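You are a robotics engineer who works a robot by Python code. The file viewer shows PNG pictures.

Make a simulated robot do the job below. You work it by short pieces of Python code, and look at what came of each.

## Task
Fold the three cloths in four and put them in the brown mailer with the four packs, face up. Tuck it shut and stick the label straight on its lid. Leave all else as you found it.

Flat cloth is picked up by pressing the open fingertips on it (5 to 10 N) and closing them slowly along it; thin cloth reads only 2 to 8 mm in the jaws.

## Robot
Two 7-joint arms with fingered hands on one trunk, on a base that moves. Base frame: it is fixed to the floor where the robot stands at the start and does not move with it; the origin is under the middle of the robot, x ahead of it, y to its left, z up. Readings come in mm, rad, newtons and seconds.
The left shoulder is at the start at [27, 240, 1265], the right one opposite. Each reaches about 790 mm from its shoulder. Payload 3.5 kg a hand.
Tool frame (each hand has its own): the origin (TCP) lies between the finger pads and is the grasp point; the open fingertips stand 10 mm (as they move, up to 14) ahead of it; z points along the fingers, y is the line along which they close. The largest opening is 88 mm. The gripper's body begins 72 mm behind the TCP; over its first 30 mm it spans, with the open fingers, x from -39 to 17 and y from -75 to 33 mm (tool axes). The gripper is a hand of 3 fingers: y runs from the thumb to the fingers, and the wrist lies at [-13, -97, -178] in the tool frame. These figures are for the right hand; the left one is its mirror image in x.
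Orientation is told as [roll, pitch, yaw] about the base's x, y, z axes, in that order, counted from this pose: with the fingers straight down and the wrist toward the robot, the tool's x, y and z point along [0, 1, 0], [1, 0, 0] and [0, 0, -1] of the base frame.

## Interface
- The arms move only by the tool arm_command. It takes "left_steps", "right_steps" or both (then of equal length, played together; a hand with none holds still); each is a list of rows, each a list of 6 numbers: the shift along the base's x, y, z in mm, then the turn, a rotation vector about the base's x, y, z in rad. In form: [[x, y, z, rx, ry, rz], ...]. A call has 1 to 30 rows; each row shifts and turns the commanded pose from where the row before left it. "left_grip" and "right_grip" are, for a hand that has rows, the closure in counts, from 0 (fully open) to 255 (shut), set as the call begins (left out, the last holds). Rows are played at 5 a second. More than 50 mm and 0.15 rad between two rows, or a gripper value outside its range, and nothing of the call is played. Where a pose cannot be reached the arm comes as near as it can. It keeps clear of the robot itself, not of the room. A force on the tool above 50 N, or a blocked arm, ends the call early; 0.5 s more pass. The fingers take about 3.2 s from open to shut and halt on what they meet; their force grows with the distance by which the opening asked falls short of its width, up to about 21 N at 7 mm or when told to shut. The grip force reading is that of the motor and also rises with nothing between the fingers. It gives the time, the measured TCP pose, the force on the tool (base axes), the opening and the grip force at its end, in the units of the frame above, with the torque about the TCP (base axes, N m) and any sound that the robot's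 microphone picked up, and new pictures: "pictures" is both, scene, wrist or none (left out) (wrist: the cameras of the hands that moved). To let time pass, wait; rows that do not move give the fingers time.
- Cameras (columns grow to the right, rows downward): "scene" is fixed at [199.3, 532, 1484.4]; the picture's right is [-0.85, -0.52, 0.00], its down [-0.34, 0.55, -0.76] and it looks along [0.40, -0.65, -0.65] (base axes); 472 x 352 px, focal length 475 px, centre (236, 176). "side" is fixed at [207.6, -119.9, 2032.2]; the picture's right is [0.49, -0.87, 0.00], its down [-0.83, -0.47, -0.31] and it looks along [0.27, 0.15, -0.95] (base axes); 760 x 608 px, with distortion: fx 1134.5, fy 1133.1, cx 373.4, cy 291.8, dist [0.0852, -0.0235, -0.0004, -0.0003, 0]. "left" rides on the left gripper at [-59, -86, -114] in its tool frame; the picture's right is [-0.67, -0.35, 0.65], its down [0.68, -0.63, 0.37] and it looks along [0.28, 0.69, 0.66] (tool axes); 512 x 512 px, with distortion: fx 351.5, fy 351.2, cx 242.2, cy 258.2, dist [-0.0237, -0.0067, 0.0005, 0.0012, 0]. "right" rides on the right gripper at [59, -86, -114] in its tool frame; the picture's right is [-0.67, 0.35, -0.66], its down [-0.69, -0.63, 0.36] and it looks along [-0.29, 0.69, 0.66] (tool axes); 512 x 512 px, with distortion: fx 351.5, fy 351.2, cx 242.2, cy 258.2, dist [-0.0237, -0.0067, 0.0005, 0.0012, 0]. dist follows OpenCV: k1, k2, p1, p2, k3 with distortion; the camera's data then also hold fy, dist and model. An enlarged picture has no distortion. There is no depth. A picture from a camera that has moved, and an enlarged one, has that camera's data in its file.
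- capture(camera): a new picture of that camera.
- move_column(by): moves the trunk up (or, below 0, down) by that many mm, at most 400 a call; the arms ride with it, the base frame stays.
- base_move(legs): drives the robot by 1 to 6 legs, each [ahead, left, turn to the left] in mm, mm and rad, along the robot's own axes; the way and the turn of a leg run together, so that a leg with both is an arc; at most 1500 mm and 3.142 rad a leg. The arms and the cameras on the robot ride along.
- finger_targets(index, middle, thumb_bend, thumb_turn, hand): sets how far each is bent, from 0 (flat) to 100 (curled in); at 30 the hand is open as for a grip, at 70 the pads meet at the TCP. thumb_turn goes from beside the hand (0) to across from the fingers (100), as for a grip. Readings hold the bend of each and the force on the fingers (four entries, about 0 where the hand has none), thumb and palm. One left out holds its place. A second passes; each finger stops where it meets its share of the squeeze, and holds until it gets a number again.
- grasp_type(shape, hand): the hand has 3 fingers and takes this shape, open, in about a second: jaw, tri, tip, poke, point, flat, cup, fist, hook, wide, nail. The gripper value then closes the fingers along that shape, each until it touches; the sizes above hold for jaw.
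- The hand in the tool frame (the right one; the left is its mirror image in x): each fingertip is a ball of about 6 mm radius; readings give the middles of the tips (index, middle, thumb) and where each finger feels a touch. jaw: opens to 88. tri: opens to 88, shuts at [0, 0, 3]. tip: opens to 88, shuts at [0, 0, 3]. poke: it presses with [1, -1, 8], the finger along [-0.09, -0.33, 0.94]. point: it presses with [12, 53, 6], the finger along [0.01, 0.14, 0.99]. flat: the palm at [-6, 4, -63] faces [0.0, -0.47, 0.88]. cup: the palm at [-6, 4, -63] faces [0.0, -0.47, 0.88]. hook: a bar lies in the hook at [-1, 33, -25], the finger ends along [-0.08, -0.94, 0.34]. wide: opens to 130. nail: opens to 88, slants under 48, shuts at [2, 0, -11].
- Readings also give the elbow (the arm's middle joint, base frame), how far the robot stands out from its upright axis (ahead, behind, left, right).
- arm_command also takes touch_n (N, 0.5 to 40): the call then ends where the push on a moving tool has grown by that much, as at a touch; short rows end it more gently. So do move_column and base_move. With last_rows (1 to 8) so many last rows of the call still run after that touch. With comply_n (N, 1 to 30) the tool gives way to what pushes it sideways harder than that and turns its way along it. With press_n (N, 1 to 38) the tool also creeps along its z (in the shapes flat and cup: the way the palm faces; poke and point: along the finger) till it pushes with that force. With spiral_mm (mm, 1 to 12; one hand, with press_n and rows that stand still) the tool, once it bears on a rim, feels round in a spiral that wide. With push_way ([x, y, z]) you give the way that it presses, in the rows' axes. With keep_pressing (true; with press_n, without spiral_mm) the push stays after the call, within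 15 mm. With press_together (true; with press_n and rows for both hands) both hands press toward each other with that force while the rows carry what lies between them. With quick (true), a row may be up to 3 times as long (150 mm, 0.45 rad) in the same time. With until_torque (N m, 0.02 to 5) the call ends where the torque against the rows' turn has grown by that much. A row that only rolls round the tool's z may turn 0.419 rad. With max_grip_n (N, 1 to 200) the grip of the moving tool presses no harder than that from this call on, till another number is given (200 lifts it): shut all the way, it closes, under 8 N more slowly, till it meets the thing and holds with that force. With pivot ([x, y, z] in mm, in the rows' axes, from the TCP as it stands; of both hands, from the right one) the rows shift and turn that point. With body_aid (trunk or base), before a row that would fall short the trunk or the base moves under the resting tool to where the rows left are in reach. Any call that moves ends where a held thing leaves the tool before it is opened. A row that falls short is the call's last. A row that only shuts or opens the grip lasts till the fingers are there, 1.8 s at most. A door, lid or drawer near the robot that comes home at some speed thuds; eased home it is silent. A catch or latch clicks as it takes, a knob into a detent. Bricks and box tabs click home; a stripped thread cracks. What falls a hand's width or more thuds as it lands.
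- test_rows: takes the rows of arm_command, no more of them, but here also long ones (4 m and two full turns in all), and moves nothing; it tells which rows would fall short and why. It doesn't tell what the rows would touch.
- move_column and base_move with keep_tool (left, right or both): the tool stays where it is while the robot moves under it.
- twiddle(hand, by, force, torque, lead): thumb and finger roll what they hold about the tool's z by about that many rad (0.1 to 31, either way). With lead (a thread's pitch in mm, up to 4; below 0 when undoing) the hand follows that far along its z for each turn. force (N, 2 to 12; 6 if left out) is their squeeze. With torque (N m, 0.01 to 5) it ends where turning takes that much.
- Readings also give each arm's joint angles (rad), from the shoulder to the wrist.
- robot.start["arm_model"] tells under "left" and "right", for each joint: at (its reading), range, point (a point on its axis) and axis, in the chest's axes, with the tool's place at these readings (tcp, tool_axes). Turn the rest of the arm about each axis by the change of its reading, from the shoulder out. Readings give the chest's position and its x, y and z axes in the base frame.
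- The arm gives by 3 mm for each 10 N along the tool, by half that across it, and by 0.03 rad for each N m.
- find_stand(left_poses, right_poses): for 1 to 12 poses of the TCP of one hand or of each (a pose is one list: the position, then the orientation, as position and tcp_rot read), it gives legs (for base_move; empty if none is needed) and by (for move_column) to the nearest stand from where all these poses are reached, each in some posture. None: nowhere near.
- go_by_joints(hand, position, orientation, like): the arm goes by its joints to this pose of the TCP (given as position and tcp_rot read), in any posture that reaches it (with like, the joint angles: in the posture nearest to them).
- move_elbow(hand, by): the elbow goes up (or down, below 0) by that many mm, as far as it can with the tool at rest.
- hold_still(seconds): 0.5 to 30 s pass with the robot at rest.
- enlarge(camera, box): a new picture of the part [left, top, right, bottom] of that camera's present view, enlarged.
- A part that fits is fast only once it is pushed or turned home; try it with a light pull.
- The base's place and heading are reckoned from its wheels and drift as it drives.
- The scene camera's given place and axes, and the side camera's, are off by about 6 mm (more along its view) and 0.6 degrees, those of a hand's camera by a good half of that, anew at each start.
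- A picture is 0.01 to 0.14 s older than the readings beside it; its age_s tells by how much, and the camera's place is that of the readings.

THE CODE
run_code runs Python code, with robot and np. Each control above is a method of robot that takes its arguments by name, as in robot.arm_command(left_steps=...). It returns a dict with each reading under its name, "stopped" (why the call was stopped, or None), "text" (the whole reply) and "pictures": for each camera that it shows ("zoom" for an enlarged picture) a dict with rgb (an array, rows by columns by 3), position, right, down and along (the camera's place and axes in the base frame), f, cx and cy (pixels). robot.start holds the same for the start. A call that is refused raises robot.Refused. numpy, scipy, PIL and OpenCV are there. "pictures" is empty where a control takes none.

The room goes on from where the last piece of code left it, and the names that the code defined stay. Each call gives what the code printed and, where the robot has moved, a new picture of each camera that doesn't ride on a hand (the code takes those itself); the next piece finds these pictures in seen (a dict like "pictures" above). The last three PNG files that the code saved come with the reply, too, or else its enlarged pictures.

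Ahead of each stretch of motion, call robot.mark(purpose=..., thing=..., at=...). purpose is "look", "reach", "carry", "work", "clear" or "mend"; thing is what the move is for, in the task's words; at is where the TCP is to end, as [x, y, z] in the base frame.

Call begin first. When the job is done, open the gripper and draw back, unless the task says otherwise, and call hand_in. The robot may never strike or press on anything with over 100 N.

Request:
begin()

```text
The code runs in /workdir/runs/start0.
clock: 0.0
left_position: [425.2, 182.1, 1001.2]
left_tcp_rot: [0.0, 0.0, 0.0]
left_ft_force: [0.0, 0.0, 0.0]
left_moment: [0.0, 0.0, 0.0]
left_grip_width: 87.8
left_gripper_force: 0.0
left_shape: jaw
left_bend: [30.0, 30.0, 30.0, 97.0]
left_finger forces: [0.0, 0.0, 0.0, 0.0, 0.0, 0.0]
left_fingertips: [[-5.3, 49.2, 1.4], [9.4, 50.4, 2.7], [0.3, -50.1, 0.7]]
left_joint angles: [0.307, 0.175, -0.171, 2.213, 0.878, -2.279, 1.141]
left_elbow: [134.0, 281.0, 986.0]
right_position: [422.0, -121.1, 1007.8]
right_tcp_rot: [0.0, 0.002, -0.002]
right_ft_force: [0.0, 0.0, 0.0]
right_moment: [0.0, 0.0, 0.0]
right_grip_width: 87.5
right_gripper_force: 0.1
right_shape: jaw
right_bend: [30.0, 30.0, 30.0, 97.0]
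right_finger forces: [0.1, 0.0, 0.0, 0.0, 0.0, 0.0]
right_fingertips: [[5.3, 49.7, 1.6], [-9.1, 49.3, 2.8], [0.9, -50.9, 1.1]]
right_joint angles: [0.314, -0.129, -0.211, 2.175, 0.59, -2.3, 1.011]
right_elbow: [128.0, -189.0, 985.0]
trunk travel left (down, up): [-340.0, 115.0]
robot x, y, heading: [-1.2, -2.0, 0.001]
stands out: [490.0, 230.0, 340.0, 300.0]
chest position: [-17.0, 0.5, 1265.1]
chest axes: [[0.9993, 0.0, -0.038], [0.0, 1.0, -0.0004], [0.038, 0.0004, 0.9993]]
at 0 s; pictures: scene, side
```

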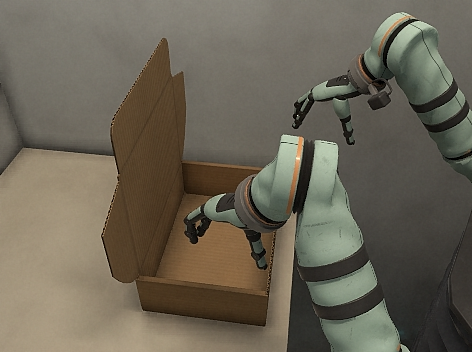

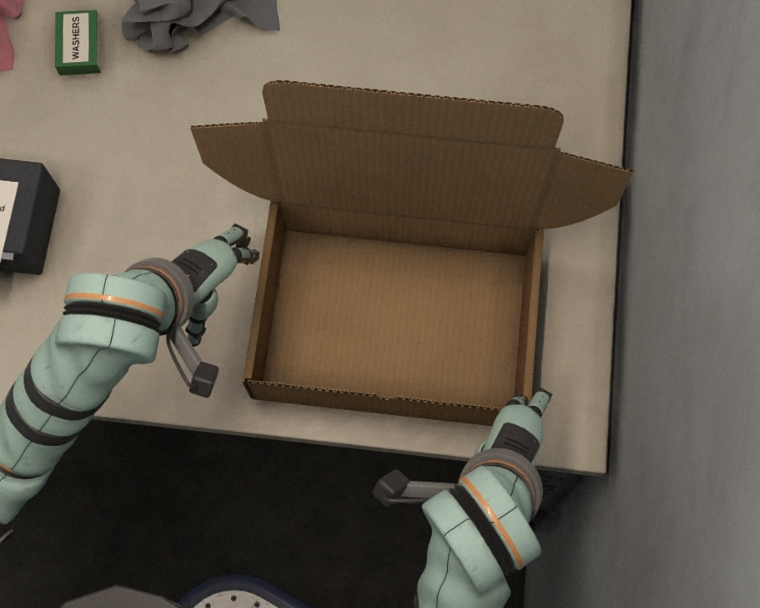

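```python
import pprint
from PIL import Image
s=robot.start
print({k:v for k,v in s.items() if k not in ('pictures','text')})
for c,p in s['pictures'].items():
    print(c,{k:v for k,v in p.items() if k!='rgb'})
P={}
for c in ['left','right']:
    r=robot.capture(camera=c)
    P[c]=r['pictures'][c]
    print(r['text'])
    print(c,{k:v for k,v in P[c].items() if k!='rgb'})
    Image.fromarray(P[c]['rgb']).save(f'{c}.png')
Image.fromarray(s['pictures']['side']['rgb']).resize((1520,1216),Image.LANCZOS).save('side.png')
```

```text
{'stopped': None, 'clock': 0.0, 'left_position': [425.2, 182.1, 1001.2], 'left_tcp_rot': [0.0, 0.0, 0.0], 'left_ft_force': [0.0, 0.0, 0.0], 'left_moment': [0.0, 0.0, 0.0], 'left_grip_width': 87.8, 'left_gripper_force': 0.0, 'left_shape': 'jaw', 'left_bend': [30.0, 30.0, 30.0, 97.0], 'left_finger forces': [0.0, 0.0, 0.0, 0.0, 0.0, 0.0], 'left_fingertips': [[-5.3, 49.2, 1.4], [9.4, 50.4, 2.7], [0.3, -50.1, 0.7]], 'left_joint angles': [0.307, 0.175, -0.171, 2.213, 0.878, -2.279, 1.141], 'left_elbow': [134.0, 281.0, 986.0], 'right_position': [422.0, -121.1, 1007.8], 'right_tcp_rot': [0.0, 0.002, -0.002], 'right_ft_force': [0.0, 0.0, 0.0], 'right_moment': [0.0, 0.0, 0.0], 'right_grip_width': 87.5, 'right_gripper_force': 0.1, 'right_shape': 'jaw', 'right_bend': [30.0, 30.0, 30.0, 97.0], 'right_finger forces': [0.1, 0.0, 0.0, 0.0, 0.0, 0.0], 'right_fingertips': [[5.3, 49.7, 1.6], [-9.1, 49.3, 2.8], [0.9, -50.9, 1.1]], 'right_joint angles': [0.314, -0.129, -0.211, 2.175, 0.59, -2.3, 1.011], 'right_elbow': [128.0, -189.0, 985.0], 'trunk travel left (down, up)': [-340.0, 115.0], 'robot x, y, heading': [-1.2, -2.0, 0.001], 'stands out': [490.0, 230.0, 340.0, 300.0], 'chest position': [-17.0, 0.5, 1265.1], 'chest axes': [[0.9993, 0.0, -0.038], [0.0, 1.0, -0.0004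], [0.038, 0.0004, 0.9993]], 'arm_model': {'left': {'at': [0.3077, 0.17418, -0.17034, 2.21378, 0.87808, -2.2794, 1.14145], 'range': [[-1.15192, 2.96706], [-0.40143, 2.56563], [-2.56563, 2.56563], [0.03491, 2.51327], [-2.86234, 2.86234], [-2.86234, 2.86234], [-3.00197, 3.00197]], 'point': [[38.0, 172.5, 1.2], [44.0, 239.7, 2.1], [71.3, 254.1, -82.8], [161.8, 280.4, -273.5], [236.7, 252.3, -220.5], [346.5, 194.0, -71.1], [381.3, 194.0, -113.7]], 'axis': [[0.0005, -0.9552, -0.2959], [0.9526, -0.0896, 0.2907], [-0.3019, -0.1598, 0.9398], [-0.1986, -0.9537, -0.226], [-0.5653, 0.2998, -0.7685], [-0.926, -0.3609, -0.1105], [-0.6325, -0.0002, 0.7746]], 'slides': [False, False, False, False, False, False, False], 'tcp': [450.3, 181.3, -245.0], 'tool_axes': [[-0.0005, 1.0, -0.0001], [0.9992, 0.0005, 0.039], [0.039, -0.0001, -0.9992]]}, 'right': {'at': [0.31398, -0.12968, -0.21066, 2.17381, 0.5894, -2.30017, 1.0102], 'range': [[-1.15192, 2.96706], [-0.40143, 2.56563], [-2.56563, 2.56563], [0.03491, 2.51327], [-2.86234, 2.86234], [-2.86234, 2.86234], [-3.00197, 3.00197]], 'point': [[38.0, -173.5, 1.1], [44.1, -240.6, 2.0], [69.6, -227.7, -83.7], [155.2, -189.0, -274.6], [230.1, -166.0, -219.3], [343.4, -134.4, -64.6], [378.1, -134.5, -107.2]], 'axis': [[-0.0005, -0.9554, 0.2952], [-0.9506, -0.0912, -0.2966], [0.2823, 0.1428, -0.9486], [0.3248, -0.9447, -0.0456], [0.5834, 0.1622, 0.7959], [0.8839, -0.4616, 0.0746], [0.6309, -0.0008, -0.7759]], 'slides': [False, False, False, False, False, False, False], 'tcp': [446.9, -121.9, -238.7], 'tool_axes': [[0.0013, 1.0, 0.0], [0.9993, -0.0013, 0.037], [0.037, 0.0, -0.9993]]}}}
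scene {'position': array([ 199.3,  532. , 1484.4]), 'right': array([-0.8531, -0.5218,  0.    ]), 'down': array([-0.3388,  0.5539, -0.7606]), 'along': array([ 0.3968, -0.6488, -0.6493]), 'f': 474.6, 'cx': 236.0, 'cy': 176.0, 'age_s': 0.121}
right {'position': array([ 335.5,  -61.4, 1121.5]), 'right': array([ 0.3486, -0.6707,  0.6548]), 'down': array([-0.6315, -0.6843, -0.3647]), 'along': array([ 0.6926, -0.2863, -0.6621]), 'f': 351.5, 'cx': 242.2, 'cy': 258.2, 'fy': 351.2, 'dist': array([-0.0237, -0.0067,  0.0005,  0.0012,  0.    ]), 'model': 'radial', 'age_s': 0.119}
left {'position': array([ 338.9,  123.8, 1114.9]), 'right': array([-0.3487, -0.6697, -0.6556]), 'down': array([-0.6294,  0.6856, -0.3657]), 'along': array([ 0.6944,  0.2851, -0.6607]), 'f': 351.5, 'cx': 242.2, 'cy': 258.2, 'fy': 351.2, 'dist': array([-0.0237, -0.0067,  0.0005,  0.0012,  0.    ]), 'model': 'radial', 'age_s': 0.118}
side {'position': array([ 207.6, -119.9, 2032.2]), 'right': array([ 0.495 , -0.8689,  0.    ]), 'down': array([-0.8258, -0.4705, -0.3111]), 'along': array([ 0.2703,  0.154 , -0.9504]), 'f': 1134.5, 'cx': 373.4, 'cy': 291.8, 'fy': 1133.1, 'dist': array([ 0.0852, -0.0235, -0.0004, -0.0003,  0.    ]), 'model': 'radial', 'age_s': 0.095}
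taken
left {'position': array([ 338.9,  123.8, 1114.9]), 'right': array([-0.3487, -0.6697, -0.6556]), 'down': array([-0.6294,  0.6856, -0.3657]), 'along': array([ 0.6944,  0.2851, -0.6607]), 'f': 351.5, 'cx': 242.2, 'cy': 258.2, 'fy': 351.2, 'dist': array([-0.0237, -0.0067,  0.0005,  0.0012,  0.    ]), 'model': 'radial', 'age_s': 0.118}
taken
right {'position': array([ 335.5,  -61.4, 1121.5]), 'right': array([ 0.3486, -0.6707,  0.6548]), 'down': array([-0.6315, -0.6843, -0.3647]), 'along': array([ 0.6926, -0.2863, -0.6621]), 'f': 351.5, 'cx': 242.2, 'cy': 258.2, 'fy': 351.2, 'dist': array([-0.0237, -0.0067,  0.0005,  0.0012,  0.    ]), 'model': 'radial', 'age_s': 0.119}
at 0 s; pictures: left.png, right.png, side.png
```

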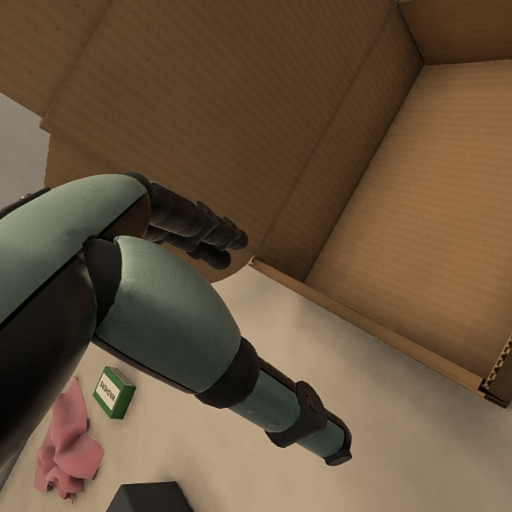

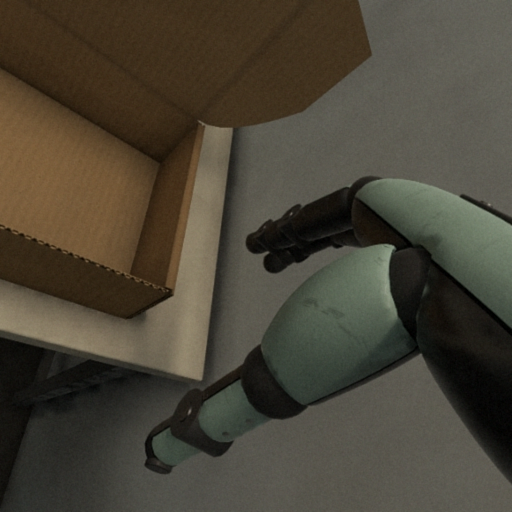

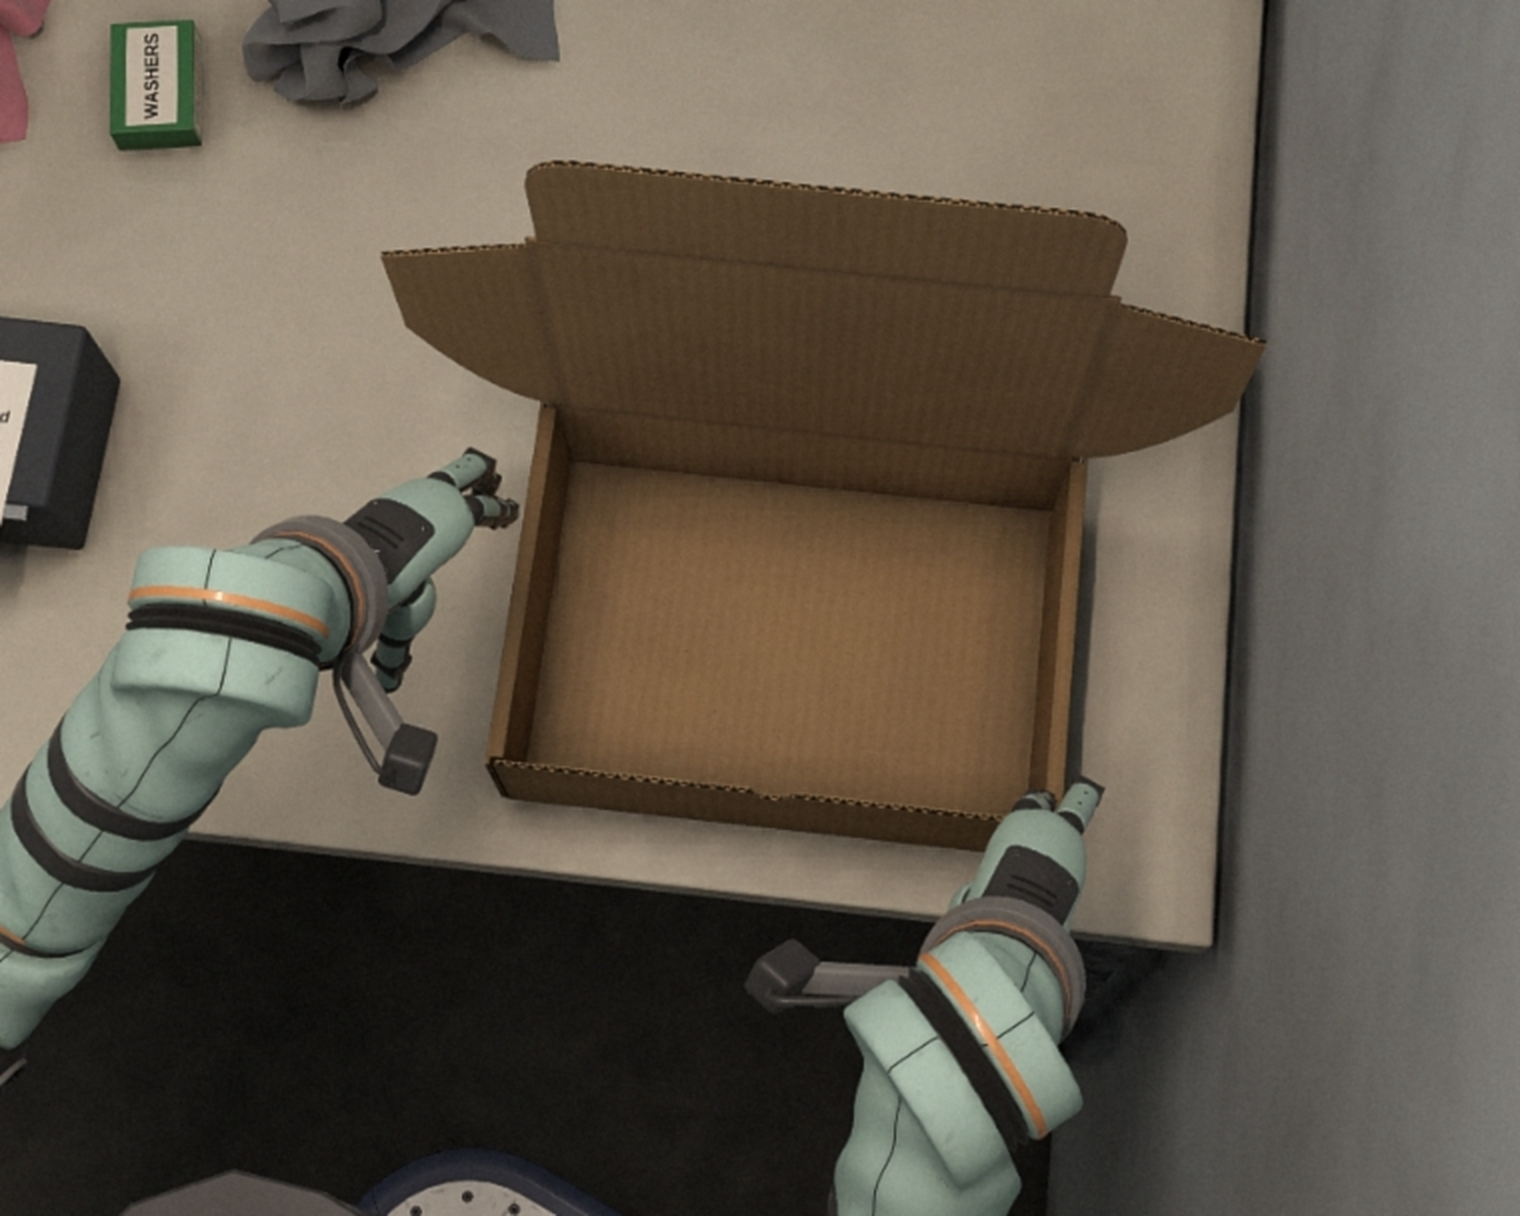

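```python
import cv2, pickle
from scipy.spatial.transform import Rotation as Rot
np.set_printoptions(precision=1,suppress=True,linewidth=150)
def Kof(p):
    return np.array([[p['f'],0,p['cx']],[0,p.get('fy',p['f']),p['cy']],[0,0,1.]])
def Rof(p):
    R=np.array([p['right'],p['down'],p['along']],float)
    u,s_,vt=np.linalg.svd(R); return u@vt
def ray(p,uv):
    d=np.array(p['dist'],float) if p.get('dist') is not None else np.zeros(5)
    x=cv2.undistortPoints(np.array([[uv]],float),Kof(p),d)[0,0]
    v=Rof(p).T@np.array([x[0],x[1],1.]); return np.array(p['position'],float),v/np.linalg.norm(v)
def onz(p,uv,z):
    o,v=ray(p,uv); return o+v*(z-o[2])/v[2]
def proj(p,X):
    X=np.atleast_2d(np.array(X,float))
    d=np.array(p['dist'],float) if p.get('dist') is not None else np.zeros(5)
    Xc=(X-np.array(p['position']))@Rof(p).T
    uv,_=cv2.projectPoints(Xc,np.zeros(3),np.zeros(3),Kof(p),d)
    return uv[:,0,:]
def tri(*obs):
    A=np.zeros((3,3));b=np.zeros(3);rs=[]
    for p,uv in obs:
        o,v=ray(p,uv);M=np.eye(3)-np.outer(v,v);A+=M;b+=M@o;rs.append((o,M))
    X=np.linalg.solve(A,b)
    return X,[round(float(np.linalg.norm(M@(X-o))),1) for o,M in rs]
def save(p,name,scale=1,box=None):
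    im=Image.fromarray(p['rgb'] if isinstance(p,dict) else p)
    if box: im=im.crop(box)
    if scale!=1: im=im.resize((int(im.width*scale),int(im.height*scale)),Image.LANCZOS)
    im.save(name)
S0=s['pictures']['scene'];D0=s['pictures']['side'];L0=P['left'];R0=P['right']
save(S0,'scene.png',3)
# mailer corners
print('FL top',tri((D0,(246,380)),(S0,(137,278))))
print('FL top',tri((D0,(246,380)),(S0,(268,293))))
print('FL bottom',tri((D0,(252,398)),(S0,(265,325)),(L0,(505,406))))
print('FR top',tri((S0,(277,168)),(R0,(172,293))))
print('table corner',tri((D0,(607,473)),(R0,(202,381))))
print('inner BL',tri((D0,(285,231)),(L0,(304,282))))
print('inner BR',tri((D0,(526,255)),(L0,(425,64)),(R0,(161,163)),(S0,(185,193))))
```

```text
FL top (array([468.5, 187.3, 893.4]), [98.7, 98.7])
FL top (array([385.6, 134.6, 877. ]), [0.6, 0.6])
FL bottom (array([382.2, 138.5, 794.5]), [3.3, 2.2, 5.1])
FR top (array([ 502.7, -126.1,  884.5]), [6.0, 6.0])
table corner (array([ 511.4, -244.8,  768.4]), [0.0, 0.0])
inner BL (array([572.6, 207.5, 797.7]), [1.0, 1.0])
inner BR (array([678.4, -46.2, 805.6]), [6.1, 7.5, 9.5, 2.6])
at 0 s; pictures: scene.png
```

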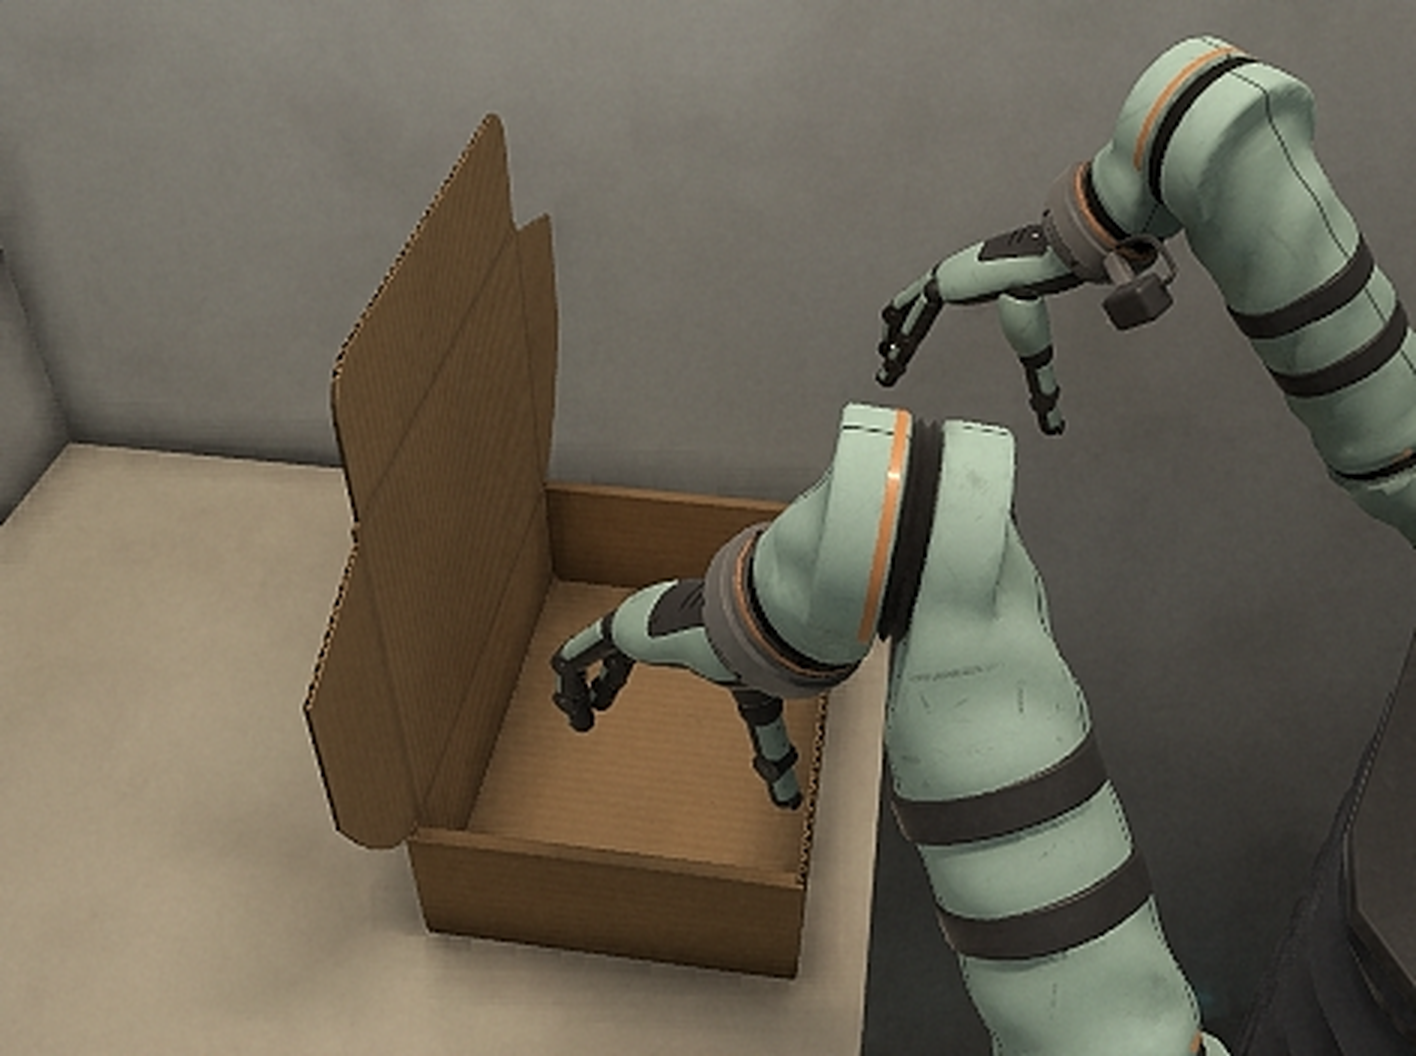

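```python
ZT=795
for uv in [(93,419),(607,473),(350,446),(632,0),(618,250)]: print(uv,onz(D0,uv,ZT))
for uv in [(287,352),(296,220),(23,148),(0,175),(114,155)]: print('S',uv,onz(S0,uv,ZT))
for n,uv in dict(washers=(78,42),grey=(190,20),pink=(10,40),printer=(30,220)).items(): print(n,onz(D0,uv,ZT+10))
for n,uv in dict(washers=(115,392),pink=(65,445),printer=(150,500)).items(): print(n,onz(L0,uv,ZT+10))
print(robot.enlarge(camera='side',box=[0,0,300,300])['text'])
```

```text
(93, 419) [278.6 275.6 795. ]
(607, 473) [ 505.  -242.2  795. ]
(350, 446) [391.9  14.6 795. ]
(632, 0) [1049.4   -9.4  795. ]
(618, 250) [ 743.8 -140.1  795. ]
S (287, 352) [332.2 162.3 795. ]
S (296, 220) [ 446.  -103.4  795. ]
S (23, 148) [1111.4   21.8  795. ]
S (0, 175) [1074.   116.3  795. ]
S (114, 155) [906.  -71.8 795. ]
washers [656.7 548.6 805. ]
grey [750.3 447.9 805. ]
pink [617.9 620.3 805. ]
printer [436.4 466.  805. ]
washers [659.  561.2 805. ]
pink [655.5 717.  805. ]
printer [484.3 518.2 805. ]
2.03 times; it has an f, cx and cy of its own
at 0 s; pictures: 004_zoom.png
```

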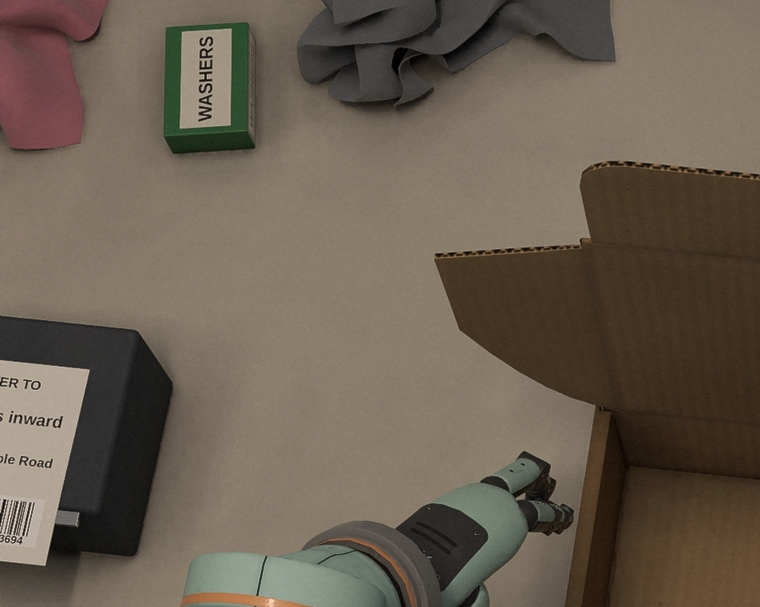

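```python
TH=np.arctan2(226.4,517.8)
U=np.array([np.cos(TH),np.sin(TH),0]);V=np.array([-np.sin(TH),np.cos(TH),0]);Z=np.array([0,0,1.])
RT=np.array([U,V,Z]).T
def W(p): return RT@np.array(p,float)   # table->base
def T(p): return RT.T@np.array(p,float) # base->table
def brief(r):
    for k in ['stopped','clock','robot x, y, heading','chest position']:
        if k in r: print(k,r[k],end='; ')
    print()
    for h in ['left','right']:
        print(h,'T',T(r[h+'_position']),'rot',r[h+'_tcp_rot'],'F',T(r[h+'_ft_force']),'w',r[h+'_grip_width'],'gf',r[h+'_gripper_force'],'ff',r[h+'_finger forces'])
d=W([-10,330,0]); a=Rot.from_euler('z',-TH/2).apply(d)/np.sinc(TH/2/np.pi)
robot.mark(purpose='reach',thing='cloths',at=list(W([415,510,1001])))
r=robot.base_move(legs=[[float(a[0]),float(a[1]),float(TH)]])
print(r['text'])
def cap(c):
    return robot.capture(camera=c)['pictures'][c]
L1=cap('left');R1=cap('right');save(L1,'left.png',2);save(R1,'right.png',2)
```

```text
clock: 3.2
left_position: [169.1, 637.0, 1000.9]
left_tcp_rot: [-0.004, 0.002, 0.421]
left_ft_force: [-0.7, -0.8, -0.2]
left_moment: [-0.09, -0.17, 0.01]
left_grip_width: 87.8
left_gripper_force: 0.1
left_shape: jaw
left_bend: [30.0, 30.0, 30.0, 97.0]
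left_finger forces: [0.0, 0.1, 0.0, 0.0, 0.0, 0.1]
left_fingertips: [[-5.3, 49.2, 1.4], [9.4, 50.4, 2.7], [0.3, -50.1, 0.7]]
left_joint angles: [0.307, 0.175, -0.169, 2.213, 0.878, -2.278, 1.141]
left_elbow: [-136.0, 607.0, 986.0]
right_position: [289.9, 358.8, 1008.3]
right_tcp_rot: [-0.002, 0.004, 0.419]
right_ft_force: [0.7, -0.4, -1.7]
right_moment: [0.02, 0.09, -0.07]
right_grip_width: 87.8
right_gripper_force: 0.0
right_shape: jaw
right_bend: [30.0, 30.0, 30.0, 97.0]
right_finger forces: [0.0, 0.0, 0.0, 0.0, 0.1, 0.0]
right_fingertips: [[5.3, 49.7, 1.6], [-9.1, 49.3, 2.8], [0.9, -50.9, 1.1]]
right_joint angles: [0.321, -0.098, -0.227, 2.173, 0.625, -2.316, 1.056]
right_elbow: [56.0, 169.0, 985.0]
trunk travel left (down, up): [-340.0, 114.0]
robot x, y, heading: [-144.1, 294.2, 0.425]
stands out: [490.0, 260.0, 340.0, 300.0]
chest position: [-160.6, 290.9, 1265.3]
chest axes: [[0.9126, 0.4072, -0.0376], [-0.4075, 0.9132, -0.0017], [0.0336, 0.0169, 0.9993]]
at 3 s; pictures: scene, side, left.png, right.png
```

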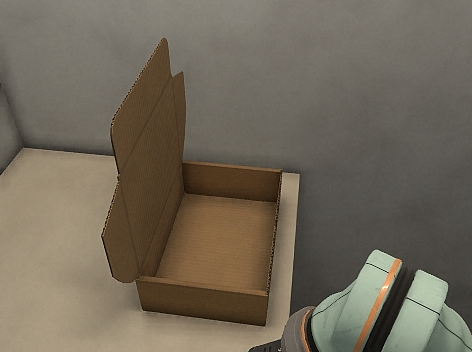

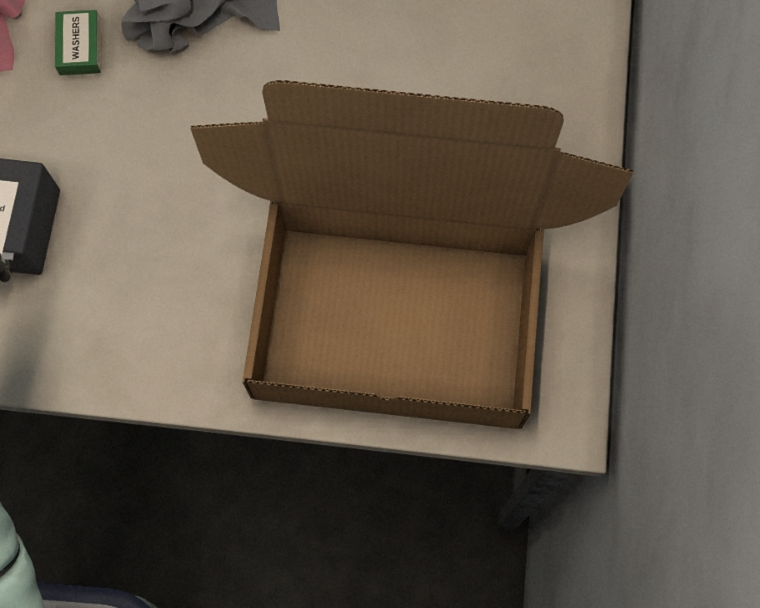

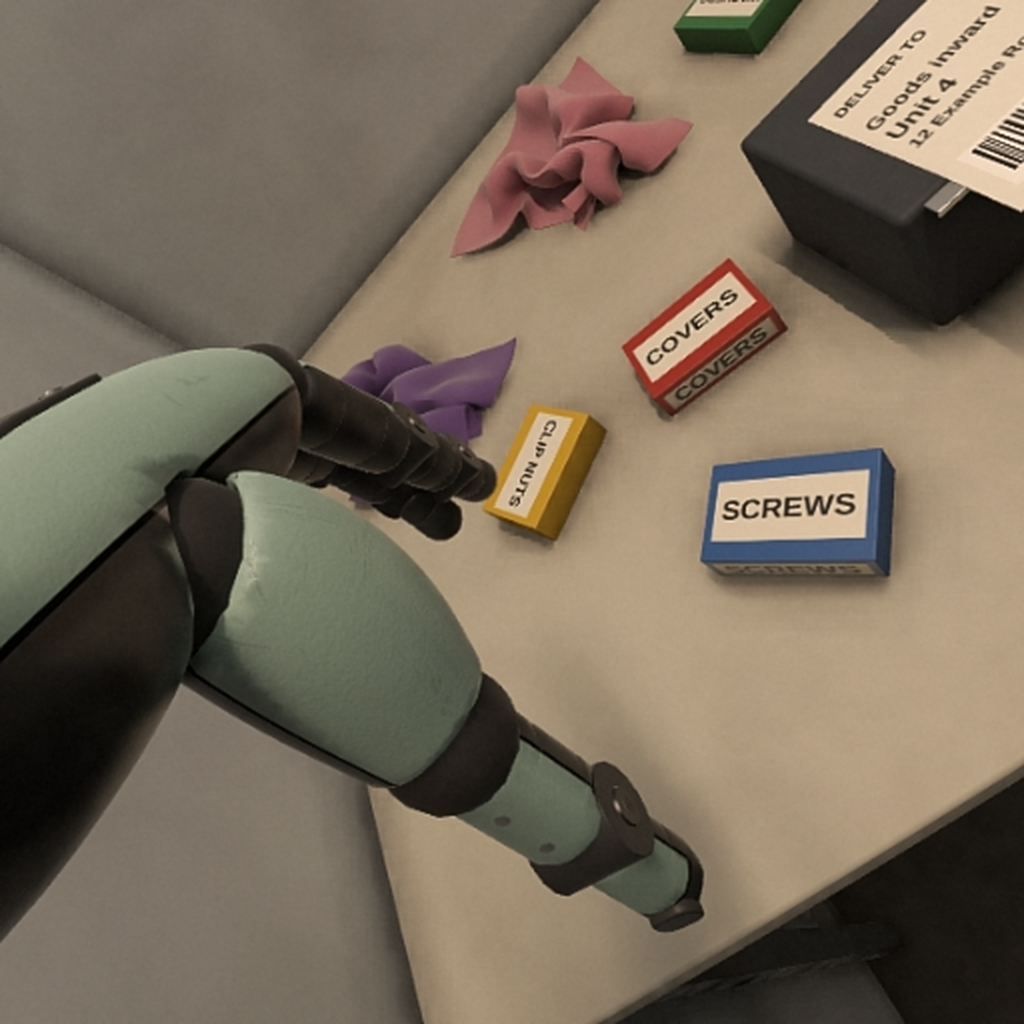

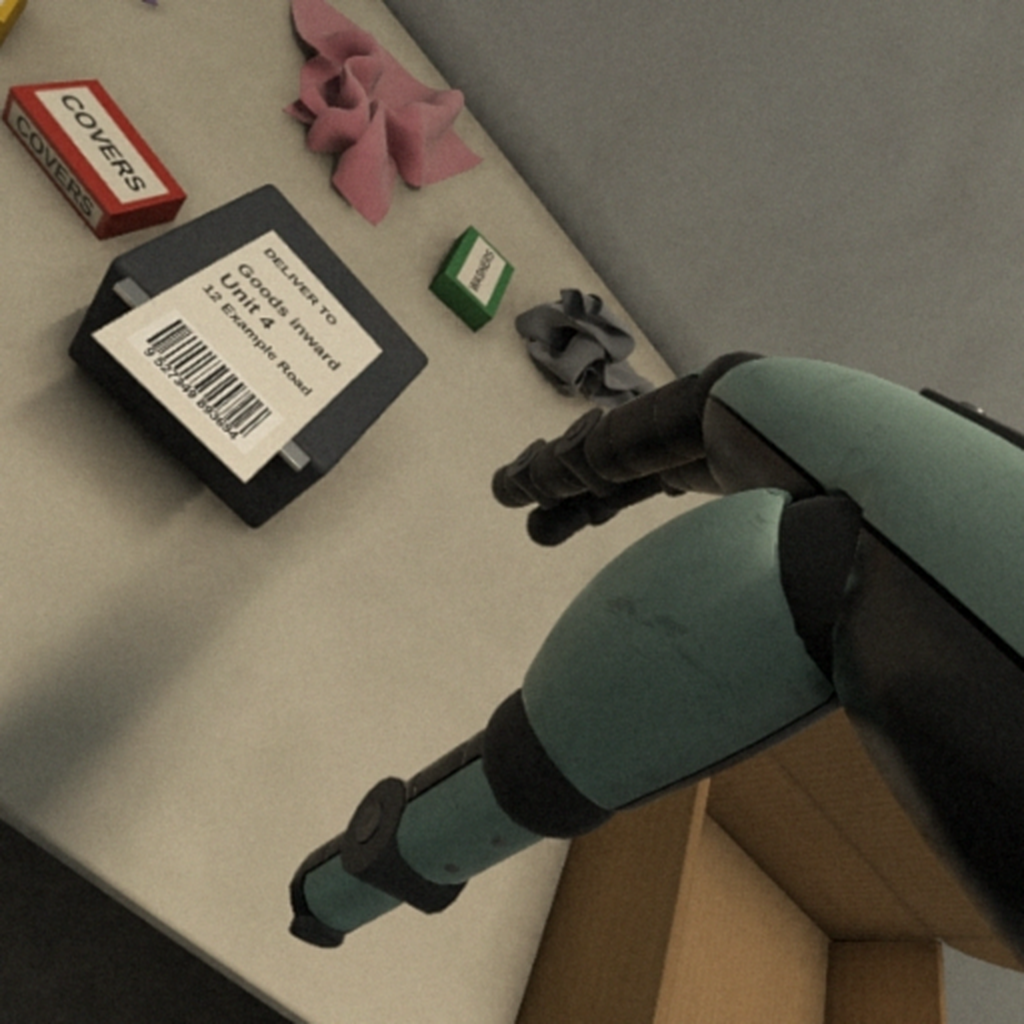

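```python
from PIL import ImageDraw
def ortho(p,z,ur=(340,1060),vr=(-450,950),res=1.0,grid=100,name=None):
    us=np.arange(ur[1],ur[0],-res);vs=np.arange(vr[1],vr[0],-res)
    VV,UU=np.meshgrid(vs,us)
    X=np.stack([UU,VV,np.full_like(UU,z,dtype=float)],-1).reshape(-1,3).astype(float)@RT.T
    Xc=(X-np.array(p['position']))@Rof(p).T
    x=Xc[:,0]/Xc[:,2];y=Xc[:,1]/Xc[:,2]
    bad=(Xc[:,2]<1)|(x*x+y*y>1.6)
    d=p.get('dist'); 
    if d is not None:
        k1,k2,p1,p2,k3=d; r2=x*x+y*y; g=1+k1*r2+k2*r2*r2+k3*r2**3
        x,y=x*g+2*p1*x*y+p2*(r2+2*x*x), y*g+p1*(r2+2*y*y)+2*p2*x*y
    mx=x*p['f']+p['cx'];my=y*p.get('fy',p['f'])+p['cy']
    mx[bad]=-10
    im=cv2.remap(p['rgb'],mx.reshape(UU.shape).astype(np.float32),my.reshape(UU.shape).astype(np.float32),cv2.INTER_CUBIC)
    if grid:
        I=Image.fromarray(im).convert('RGB');dr=ImageDraw.Draw(I,'RGBA')
        for u in np.arange(np.ceil(ur[0]/grid)*grid,ur[1],grid):
            yy=(ur[1]-u)/res; dr.line([(0,yy),(I.width,yy)],fill=(0,255,255,70)); dr.text((2,yy),f'u{int(u)}',fill=(255,255,0))
        for v in np.arange(np.ceil(vr[0]/grid)*grid,vr[1],grid):
            xx=(vr[1]-v)/res; dr.line([(xx,0),(xx,I.height)],fill=(0,255,255,70)); dr.text((xx+2,2),f'v{int(v)}',fill=(255,255,0))
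        im=np.array(I)
    if name: Image.fromarray(im).save(name)
    return im
D1=seen['side'];S1=seen['scene']
ortho(L1,ZT,name='a.png');ortho(R1,ZT,name='b.png');ortho(D1,ZT,name='c.png')
def tt(*obs):
    X,e=tri(*obs); return T(X),e
h=lambda x,y:((x-0.5)/2,(y-0.5)/2)
print('pink tip',tt((L1,h(692,125)),(R1,h(376,224))))
print('pink tip2',tt((L1,h(579,58)),(R1,h(482,160))))
print('covers top',tt((L1,h(729,259)),(R1,h(185,196))))
print('covers bot',tt((L1,h(788,327)),(R1,h(100,239))))
print('covers top',tt((L1,h(622,347)),(R1,h(97,80))))
print('label TL',tt((L1,h(809,119)),(R1,h(273,231))))
print('disp bottom',tt((L1,h(942,324)),(R1,h(70,354))))
print('disp bottom R',tt((D1,(42,274)),(R1,h(255,528))))
print('label TR',tt((D1,(18,182)),(R1,h(382,351))))
```

```text
pink tip (array([751.5, 325.2, 827. ]), [3.6, 3.6])
pink tip2 (array([924.2, 316. , 833.9]), [3.7, 3.7])
covers top (array([614.6, 386.8, 846.5]), [2.0, 2.0])
covers bot (array([569.8, 393.4, 828.5]), [2.1, 2.1])
covers top (array([626.4, 454.5, 846.6]), [2.3, 2.3])
label TL (array([586.9, 336.2, 896.5]), [2.1, 2.1])
disp bottom (array([513.5, 357. , 826.4]), [1.3, 1.3])
disp bottom R (array([537. , 239.7, 778.8]), [6.9, 6.9])
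label TR (array([610.6, 258. , 870.7]), [8.3, 8.3])
at 3 s; pictures: a.png, b.png, c.png
```

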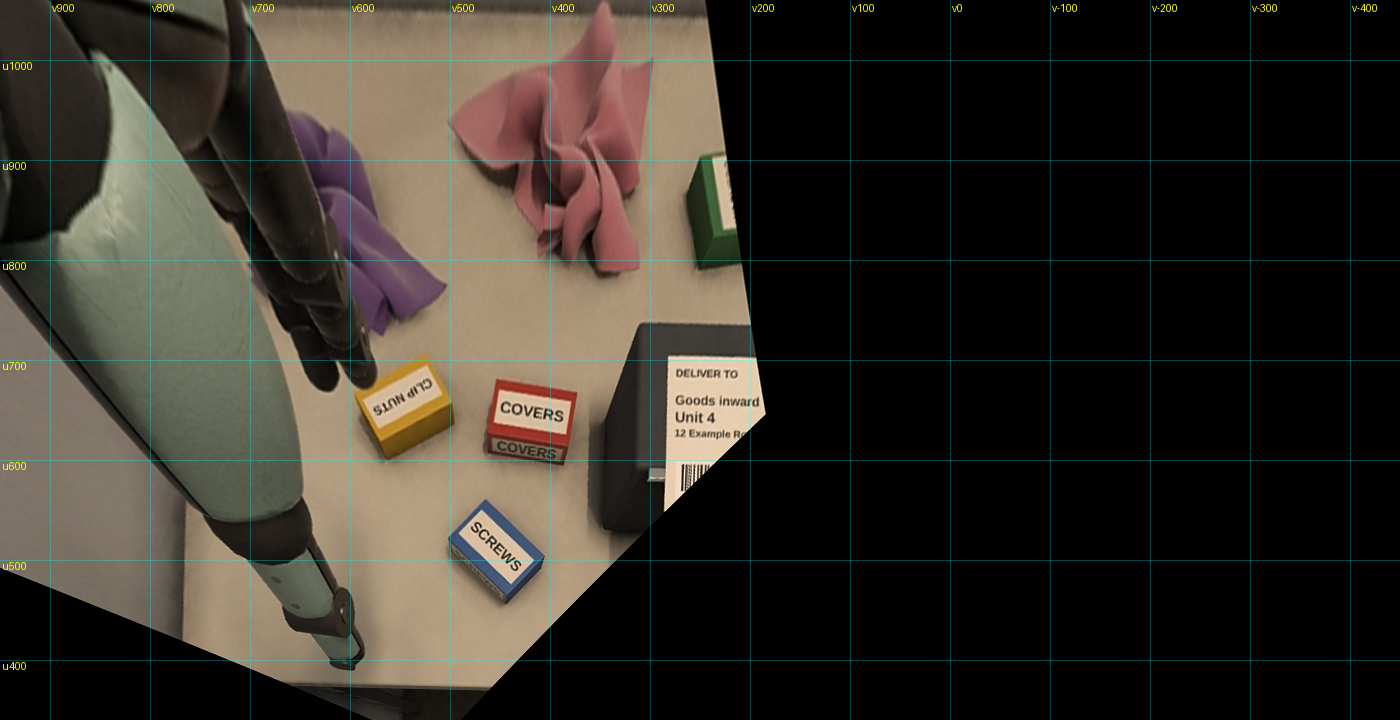

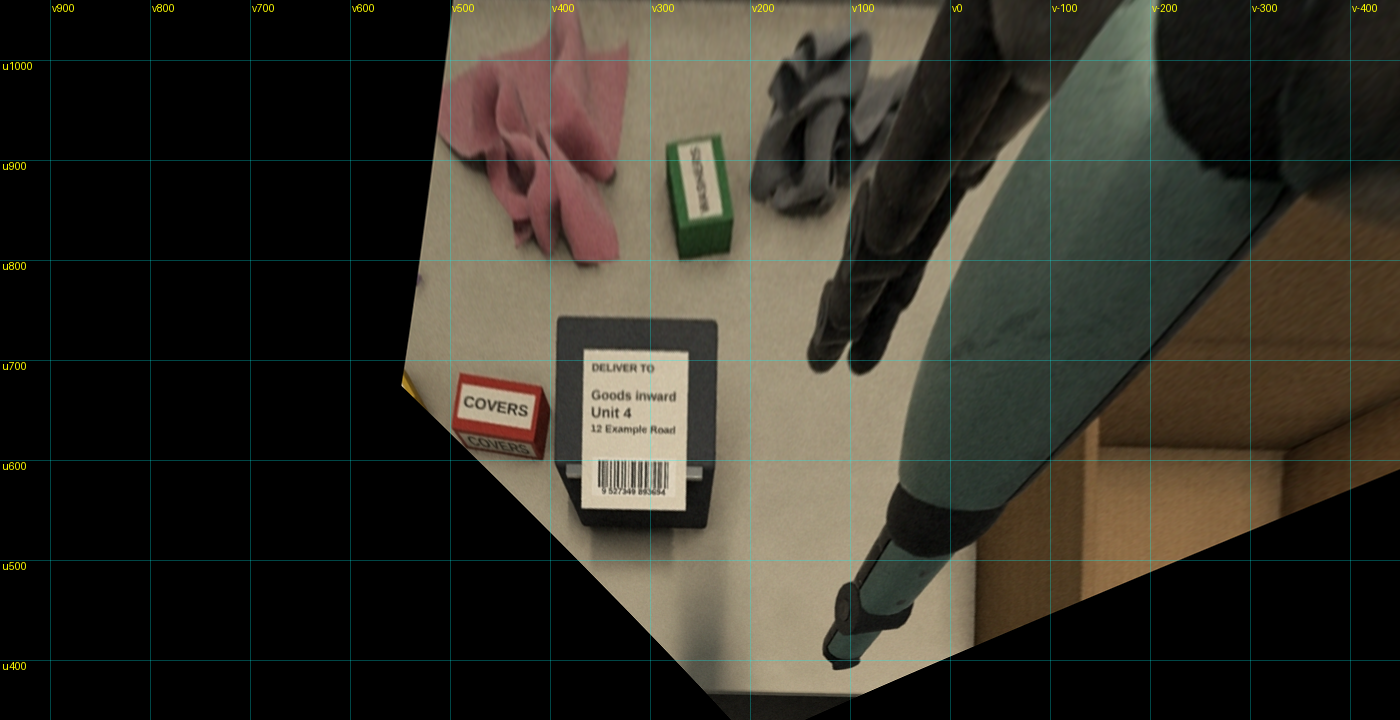

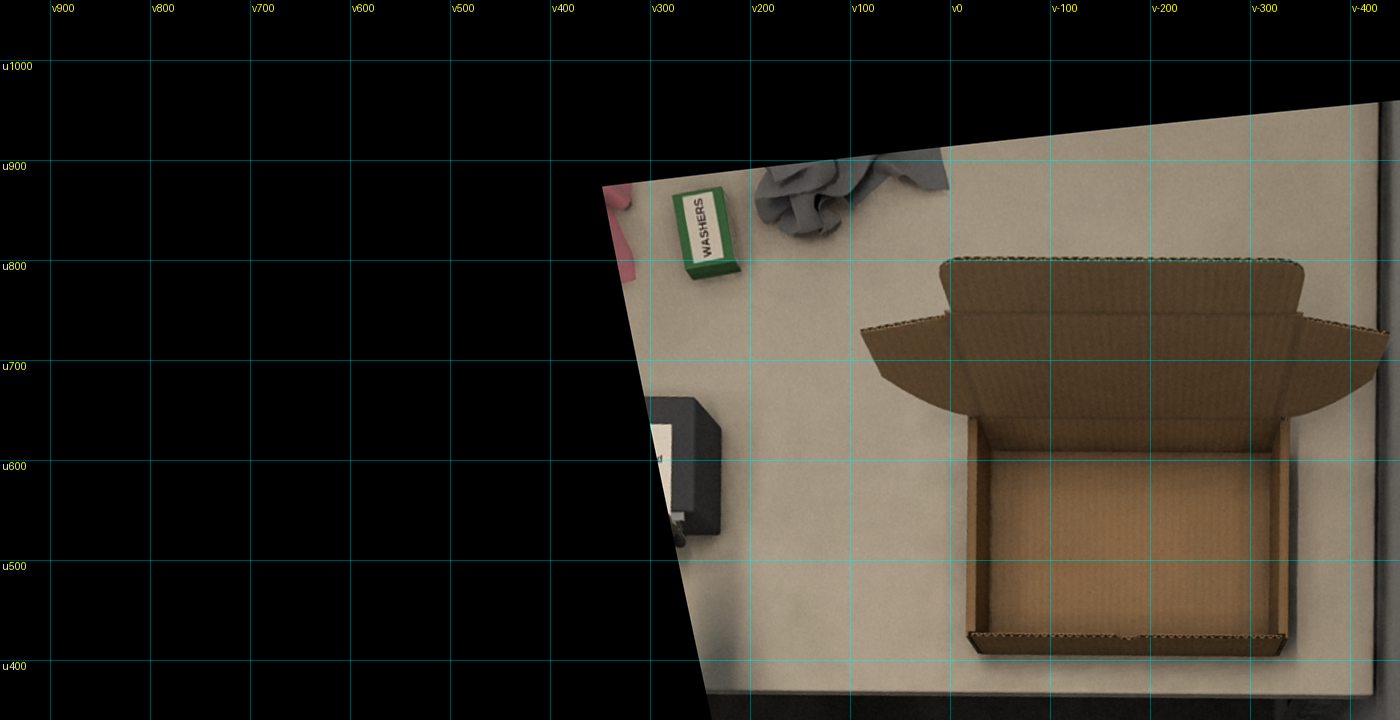

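```python
def zoom(c,box,name=None):
    r=robot.enlarge(camera=c,box=[int(b) for b in box]); p=r['pictures']['zoom']
    if name: save(p,name)
    return p
zl_pink=zoom('left',[215,15,360,160],'a.png')
zr_pink=zoom('right',[130,0,255,125],'b.png')
zr_grey=zoom('right',[245,130,335,220],'c.png')
print(zl_pink['rgb'].shape,{k:v for k,v in zl_pink.items() if k!='rgb'})
```

```text
(512, 512, 3) {'position': array([ 114.2,  549.2, 1114.8]), 'right': array([-0. , -0.8, -0.7]), 'down': array([-0.9,  0.4, -0.4]), 'along': array([ 0.5,  0.5, -0.7]), 'f': 1206.2, 'cx': 98.5, 'cy': 849.9, 'age_s': 0.114}
at 3 s; pictures: a.png, b.png, c.png
```

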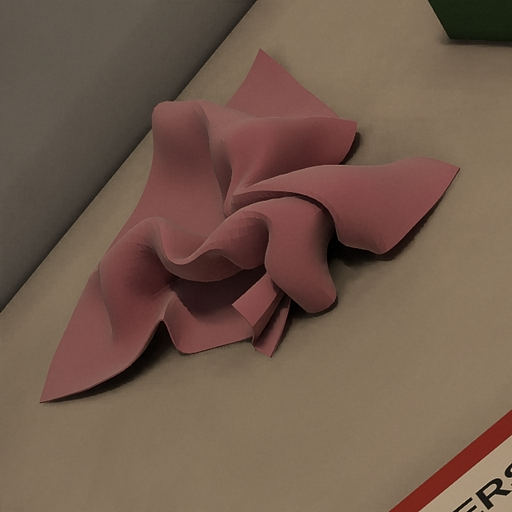

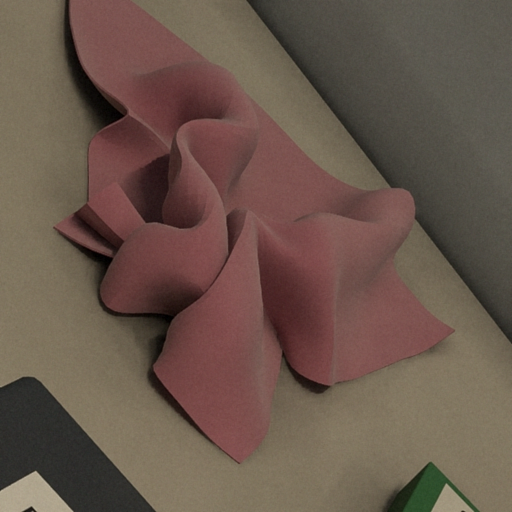

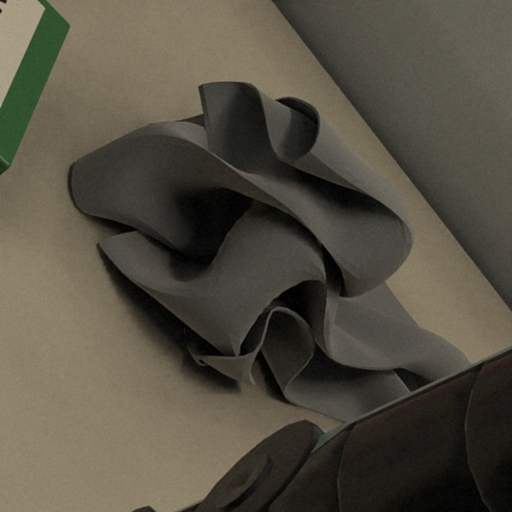

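```python
R_HOME=np.array([[0,1,0],[1,0,0],[0,0,-1.]]).T  # columns = tool axes in base
def Rtool(rpy): return Rot.from_euler('xyz',rpy).as_matrix()@R_HOME
def rpy_of(Rm): return Rot.from_matrix(Rm@R_HOME.T).as_euler('xyz')
def ori(yaw=0,pitch=0,roll=0):
    # table-frame orientation, degrees. pitch>0: fingers lean forward (away from the wrist); roll about the hand's forward axis
    M=Rot.from_euler('z',TH+np.radians(yaw))*Rot.from_euler('y',-np.radians(pitch))*Rot.from_euler('x',np.radians(roll))
    return M.as_matrix()@R_HOME
def pose(p,Rm): return [float(x) for x in list(W(p))+list(rpy_of(Rm))]
print(Rtool(r['left_tcp_rot'])@np.array([-59,-86,-114])+r['left_position'],L1['position'])
for lp,rp in [([pose([930,500,800],ori())],[pose([980,310,800],ori())]),
              (None,[pose([785,315,800],ori())]),
              ([pose([450,230,800],ori()),pose([750,230,1050],ori())],[pose([450,0,800],ori()),pose([750,0,1050],ori())])]:
    kw={}
    if lp: kw['left_poses']=lp
    if rp: kw['right_poses']=rp
    q=robot.find_stand(**kw); print(q['text'])
for z in [200,300,400]: print(z,T(onz(D0,(240,576),z)),onz(D0,(240,576),z),onz(D0,(300,603),z),onz(D0,(182,600),z))
for z in [900,1100,1300,1500]: print(z,onz(D0,(118,586),z),onz(D0,(175,600),z))
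print(onz(S0,(449,280),900),onz(S0,(449,280),1100),onz(S0,(410,345),700),onz(S0,(410,345),500))
```

```text
[ 114.7  548.5 1115.3] [ 114.2  549.2 1114.8]
legs: [[300.0, 75.0, 0.0]]
by: -200.0
legs: [[150.0, 0.0, 0.0]]
by: -300.0
legs: [[225.0, 0.0, 0.0], [0.0, 0.0, -0.262]]
by: -100.0
200 [251.6  28.  200. ] [219.4 126.5 200. ] [230.8  24.2 200. ] [145.  185.5 200. ]
300 [245.7  15.9 300. ] [218.7 113.  300. ] [229.5  16.3 300. ] [148.4 168.9 300. ]
400 [239.7   3.9 400. ] [218.1  99.6 400. ] [228.3   8.5 400. ] [151.9 152.2 400. ]
900 [149.9 129.2 900. ] [165.7  74.7 900. ]
1100 [ 160.1   85.2 1100. ] [ 173.1   40.3 1100. ]
1300 [ 170.3   41.2 1300. ] [ 180.5    5.9 1300. ]
1500 [ 180.5   -2.8 1500. ] [ 187.9  -28.4 1500. ]
[156.1 -13.5 900. ] [ 170.9  173.2 1100. ] [168.1 -16.1 700. ] [ 160.2 -155.8  500. ]
at 3 s; pictures: scene, side
```

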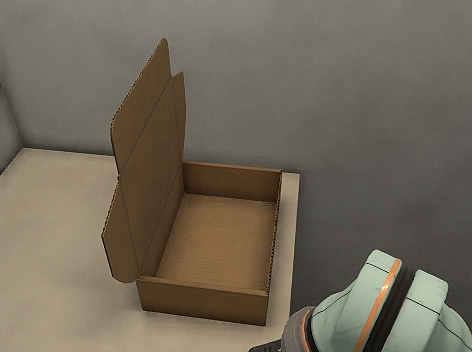

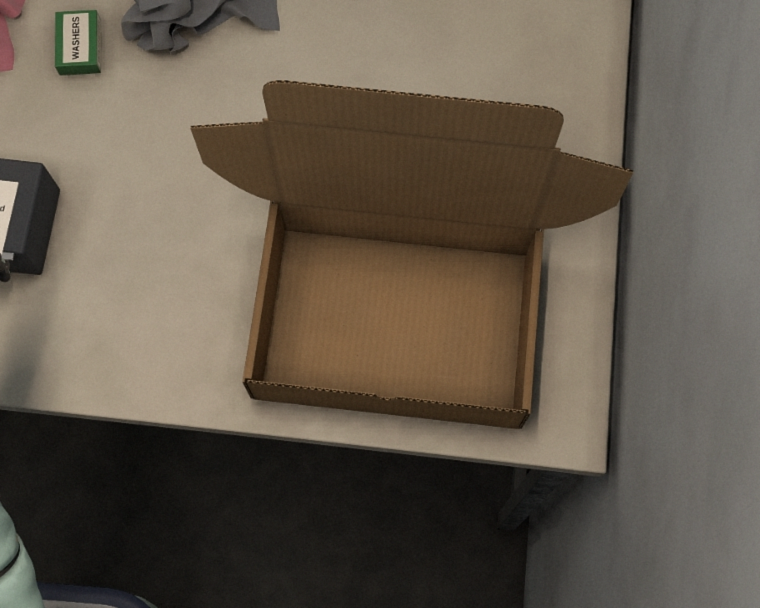

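```python
def tiles(c,n=3):
    # full hi-res picture from n x n enlargements (undistorted)
    p=cap(c);H,Wd=p['rgb'].shape[:2]
    zs=[]
    for i in range(n):
        for j in range(n):
            zs.append(zoom(c,[round(j*Wd/n),round(i*H/n),round((j+1)*Wd/n),round((i+1)*H/n)]))
    return p,zs
def hires(c,n=3):
    p,zs=tiles(c,n)
    H,Wd=p['rgb'].shape[:2]
    f=p['f']*n;cx=(p['cx']+.5)*n-.5;cy=(p['cy']+.5)*n-.5
    out=np.zeros((H*n,Wd*n,3),np.uint8)
    for z in zs:
        k=f/z['f']
        M=np.array([[k,0,cx-k*z['cx']],[0,k,cy-k*z['cy']]])
        w=cv2.warpAffine(z['rgb'],M,(Wd*n,H*n),flags=cv2.INTER_CUBIC,borderMode=cv2.BORDER_REPLICATE)
        m=cv2.warpAffine(np.full(z['rgb'].shape[:2],255,np.uint8),M,(Wd*n,H*n),flags=cv2.INTER_LINEAR)>20
        out[m]=w[m]
    q={k:p[k] for k in ['position','right','down','along']};q.update(rgb=out,f=f,cx=cx,cy=cy,cam=c)
    return q
import time
t0=time.time()
HL1=hires('left');HR1=hires('right');HD1=hires('side',2)
print(time.time()-t0)
save(HL1,'a.png');save(HR1,'b.png');save(HD1,'c.png')
```

```text
15.332468509674072
at 3 s; pictures: a.png, b.png, c.png
```

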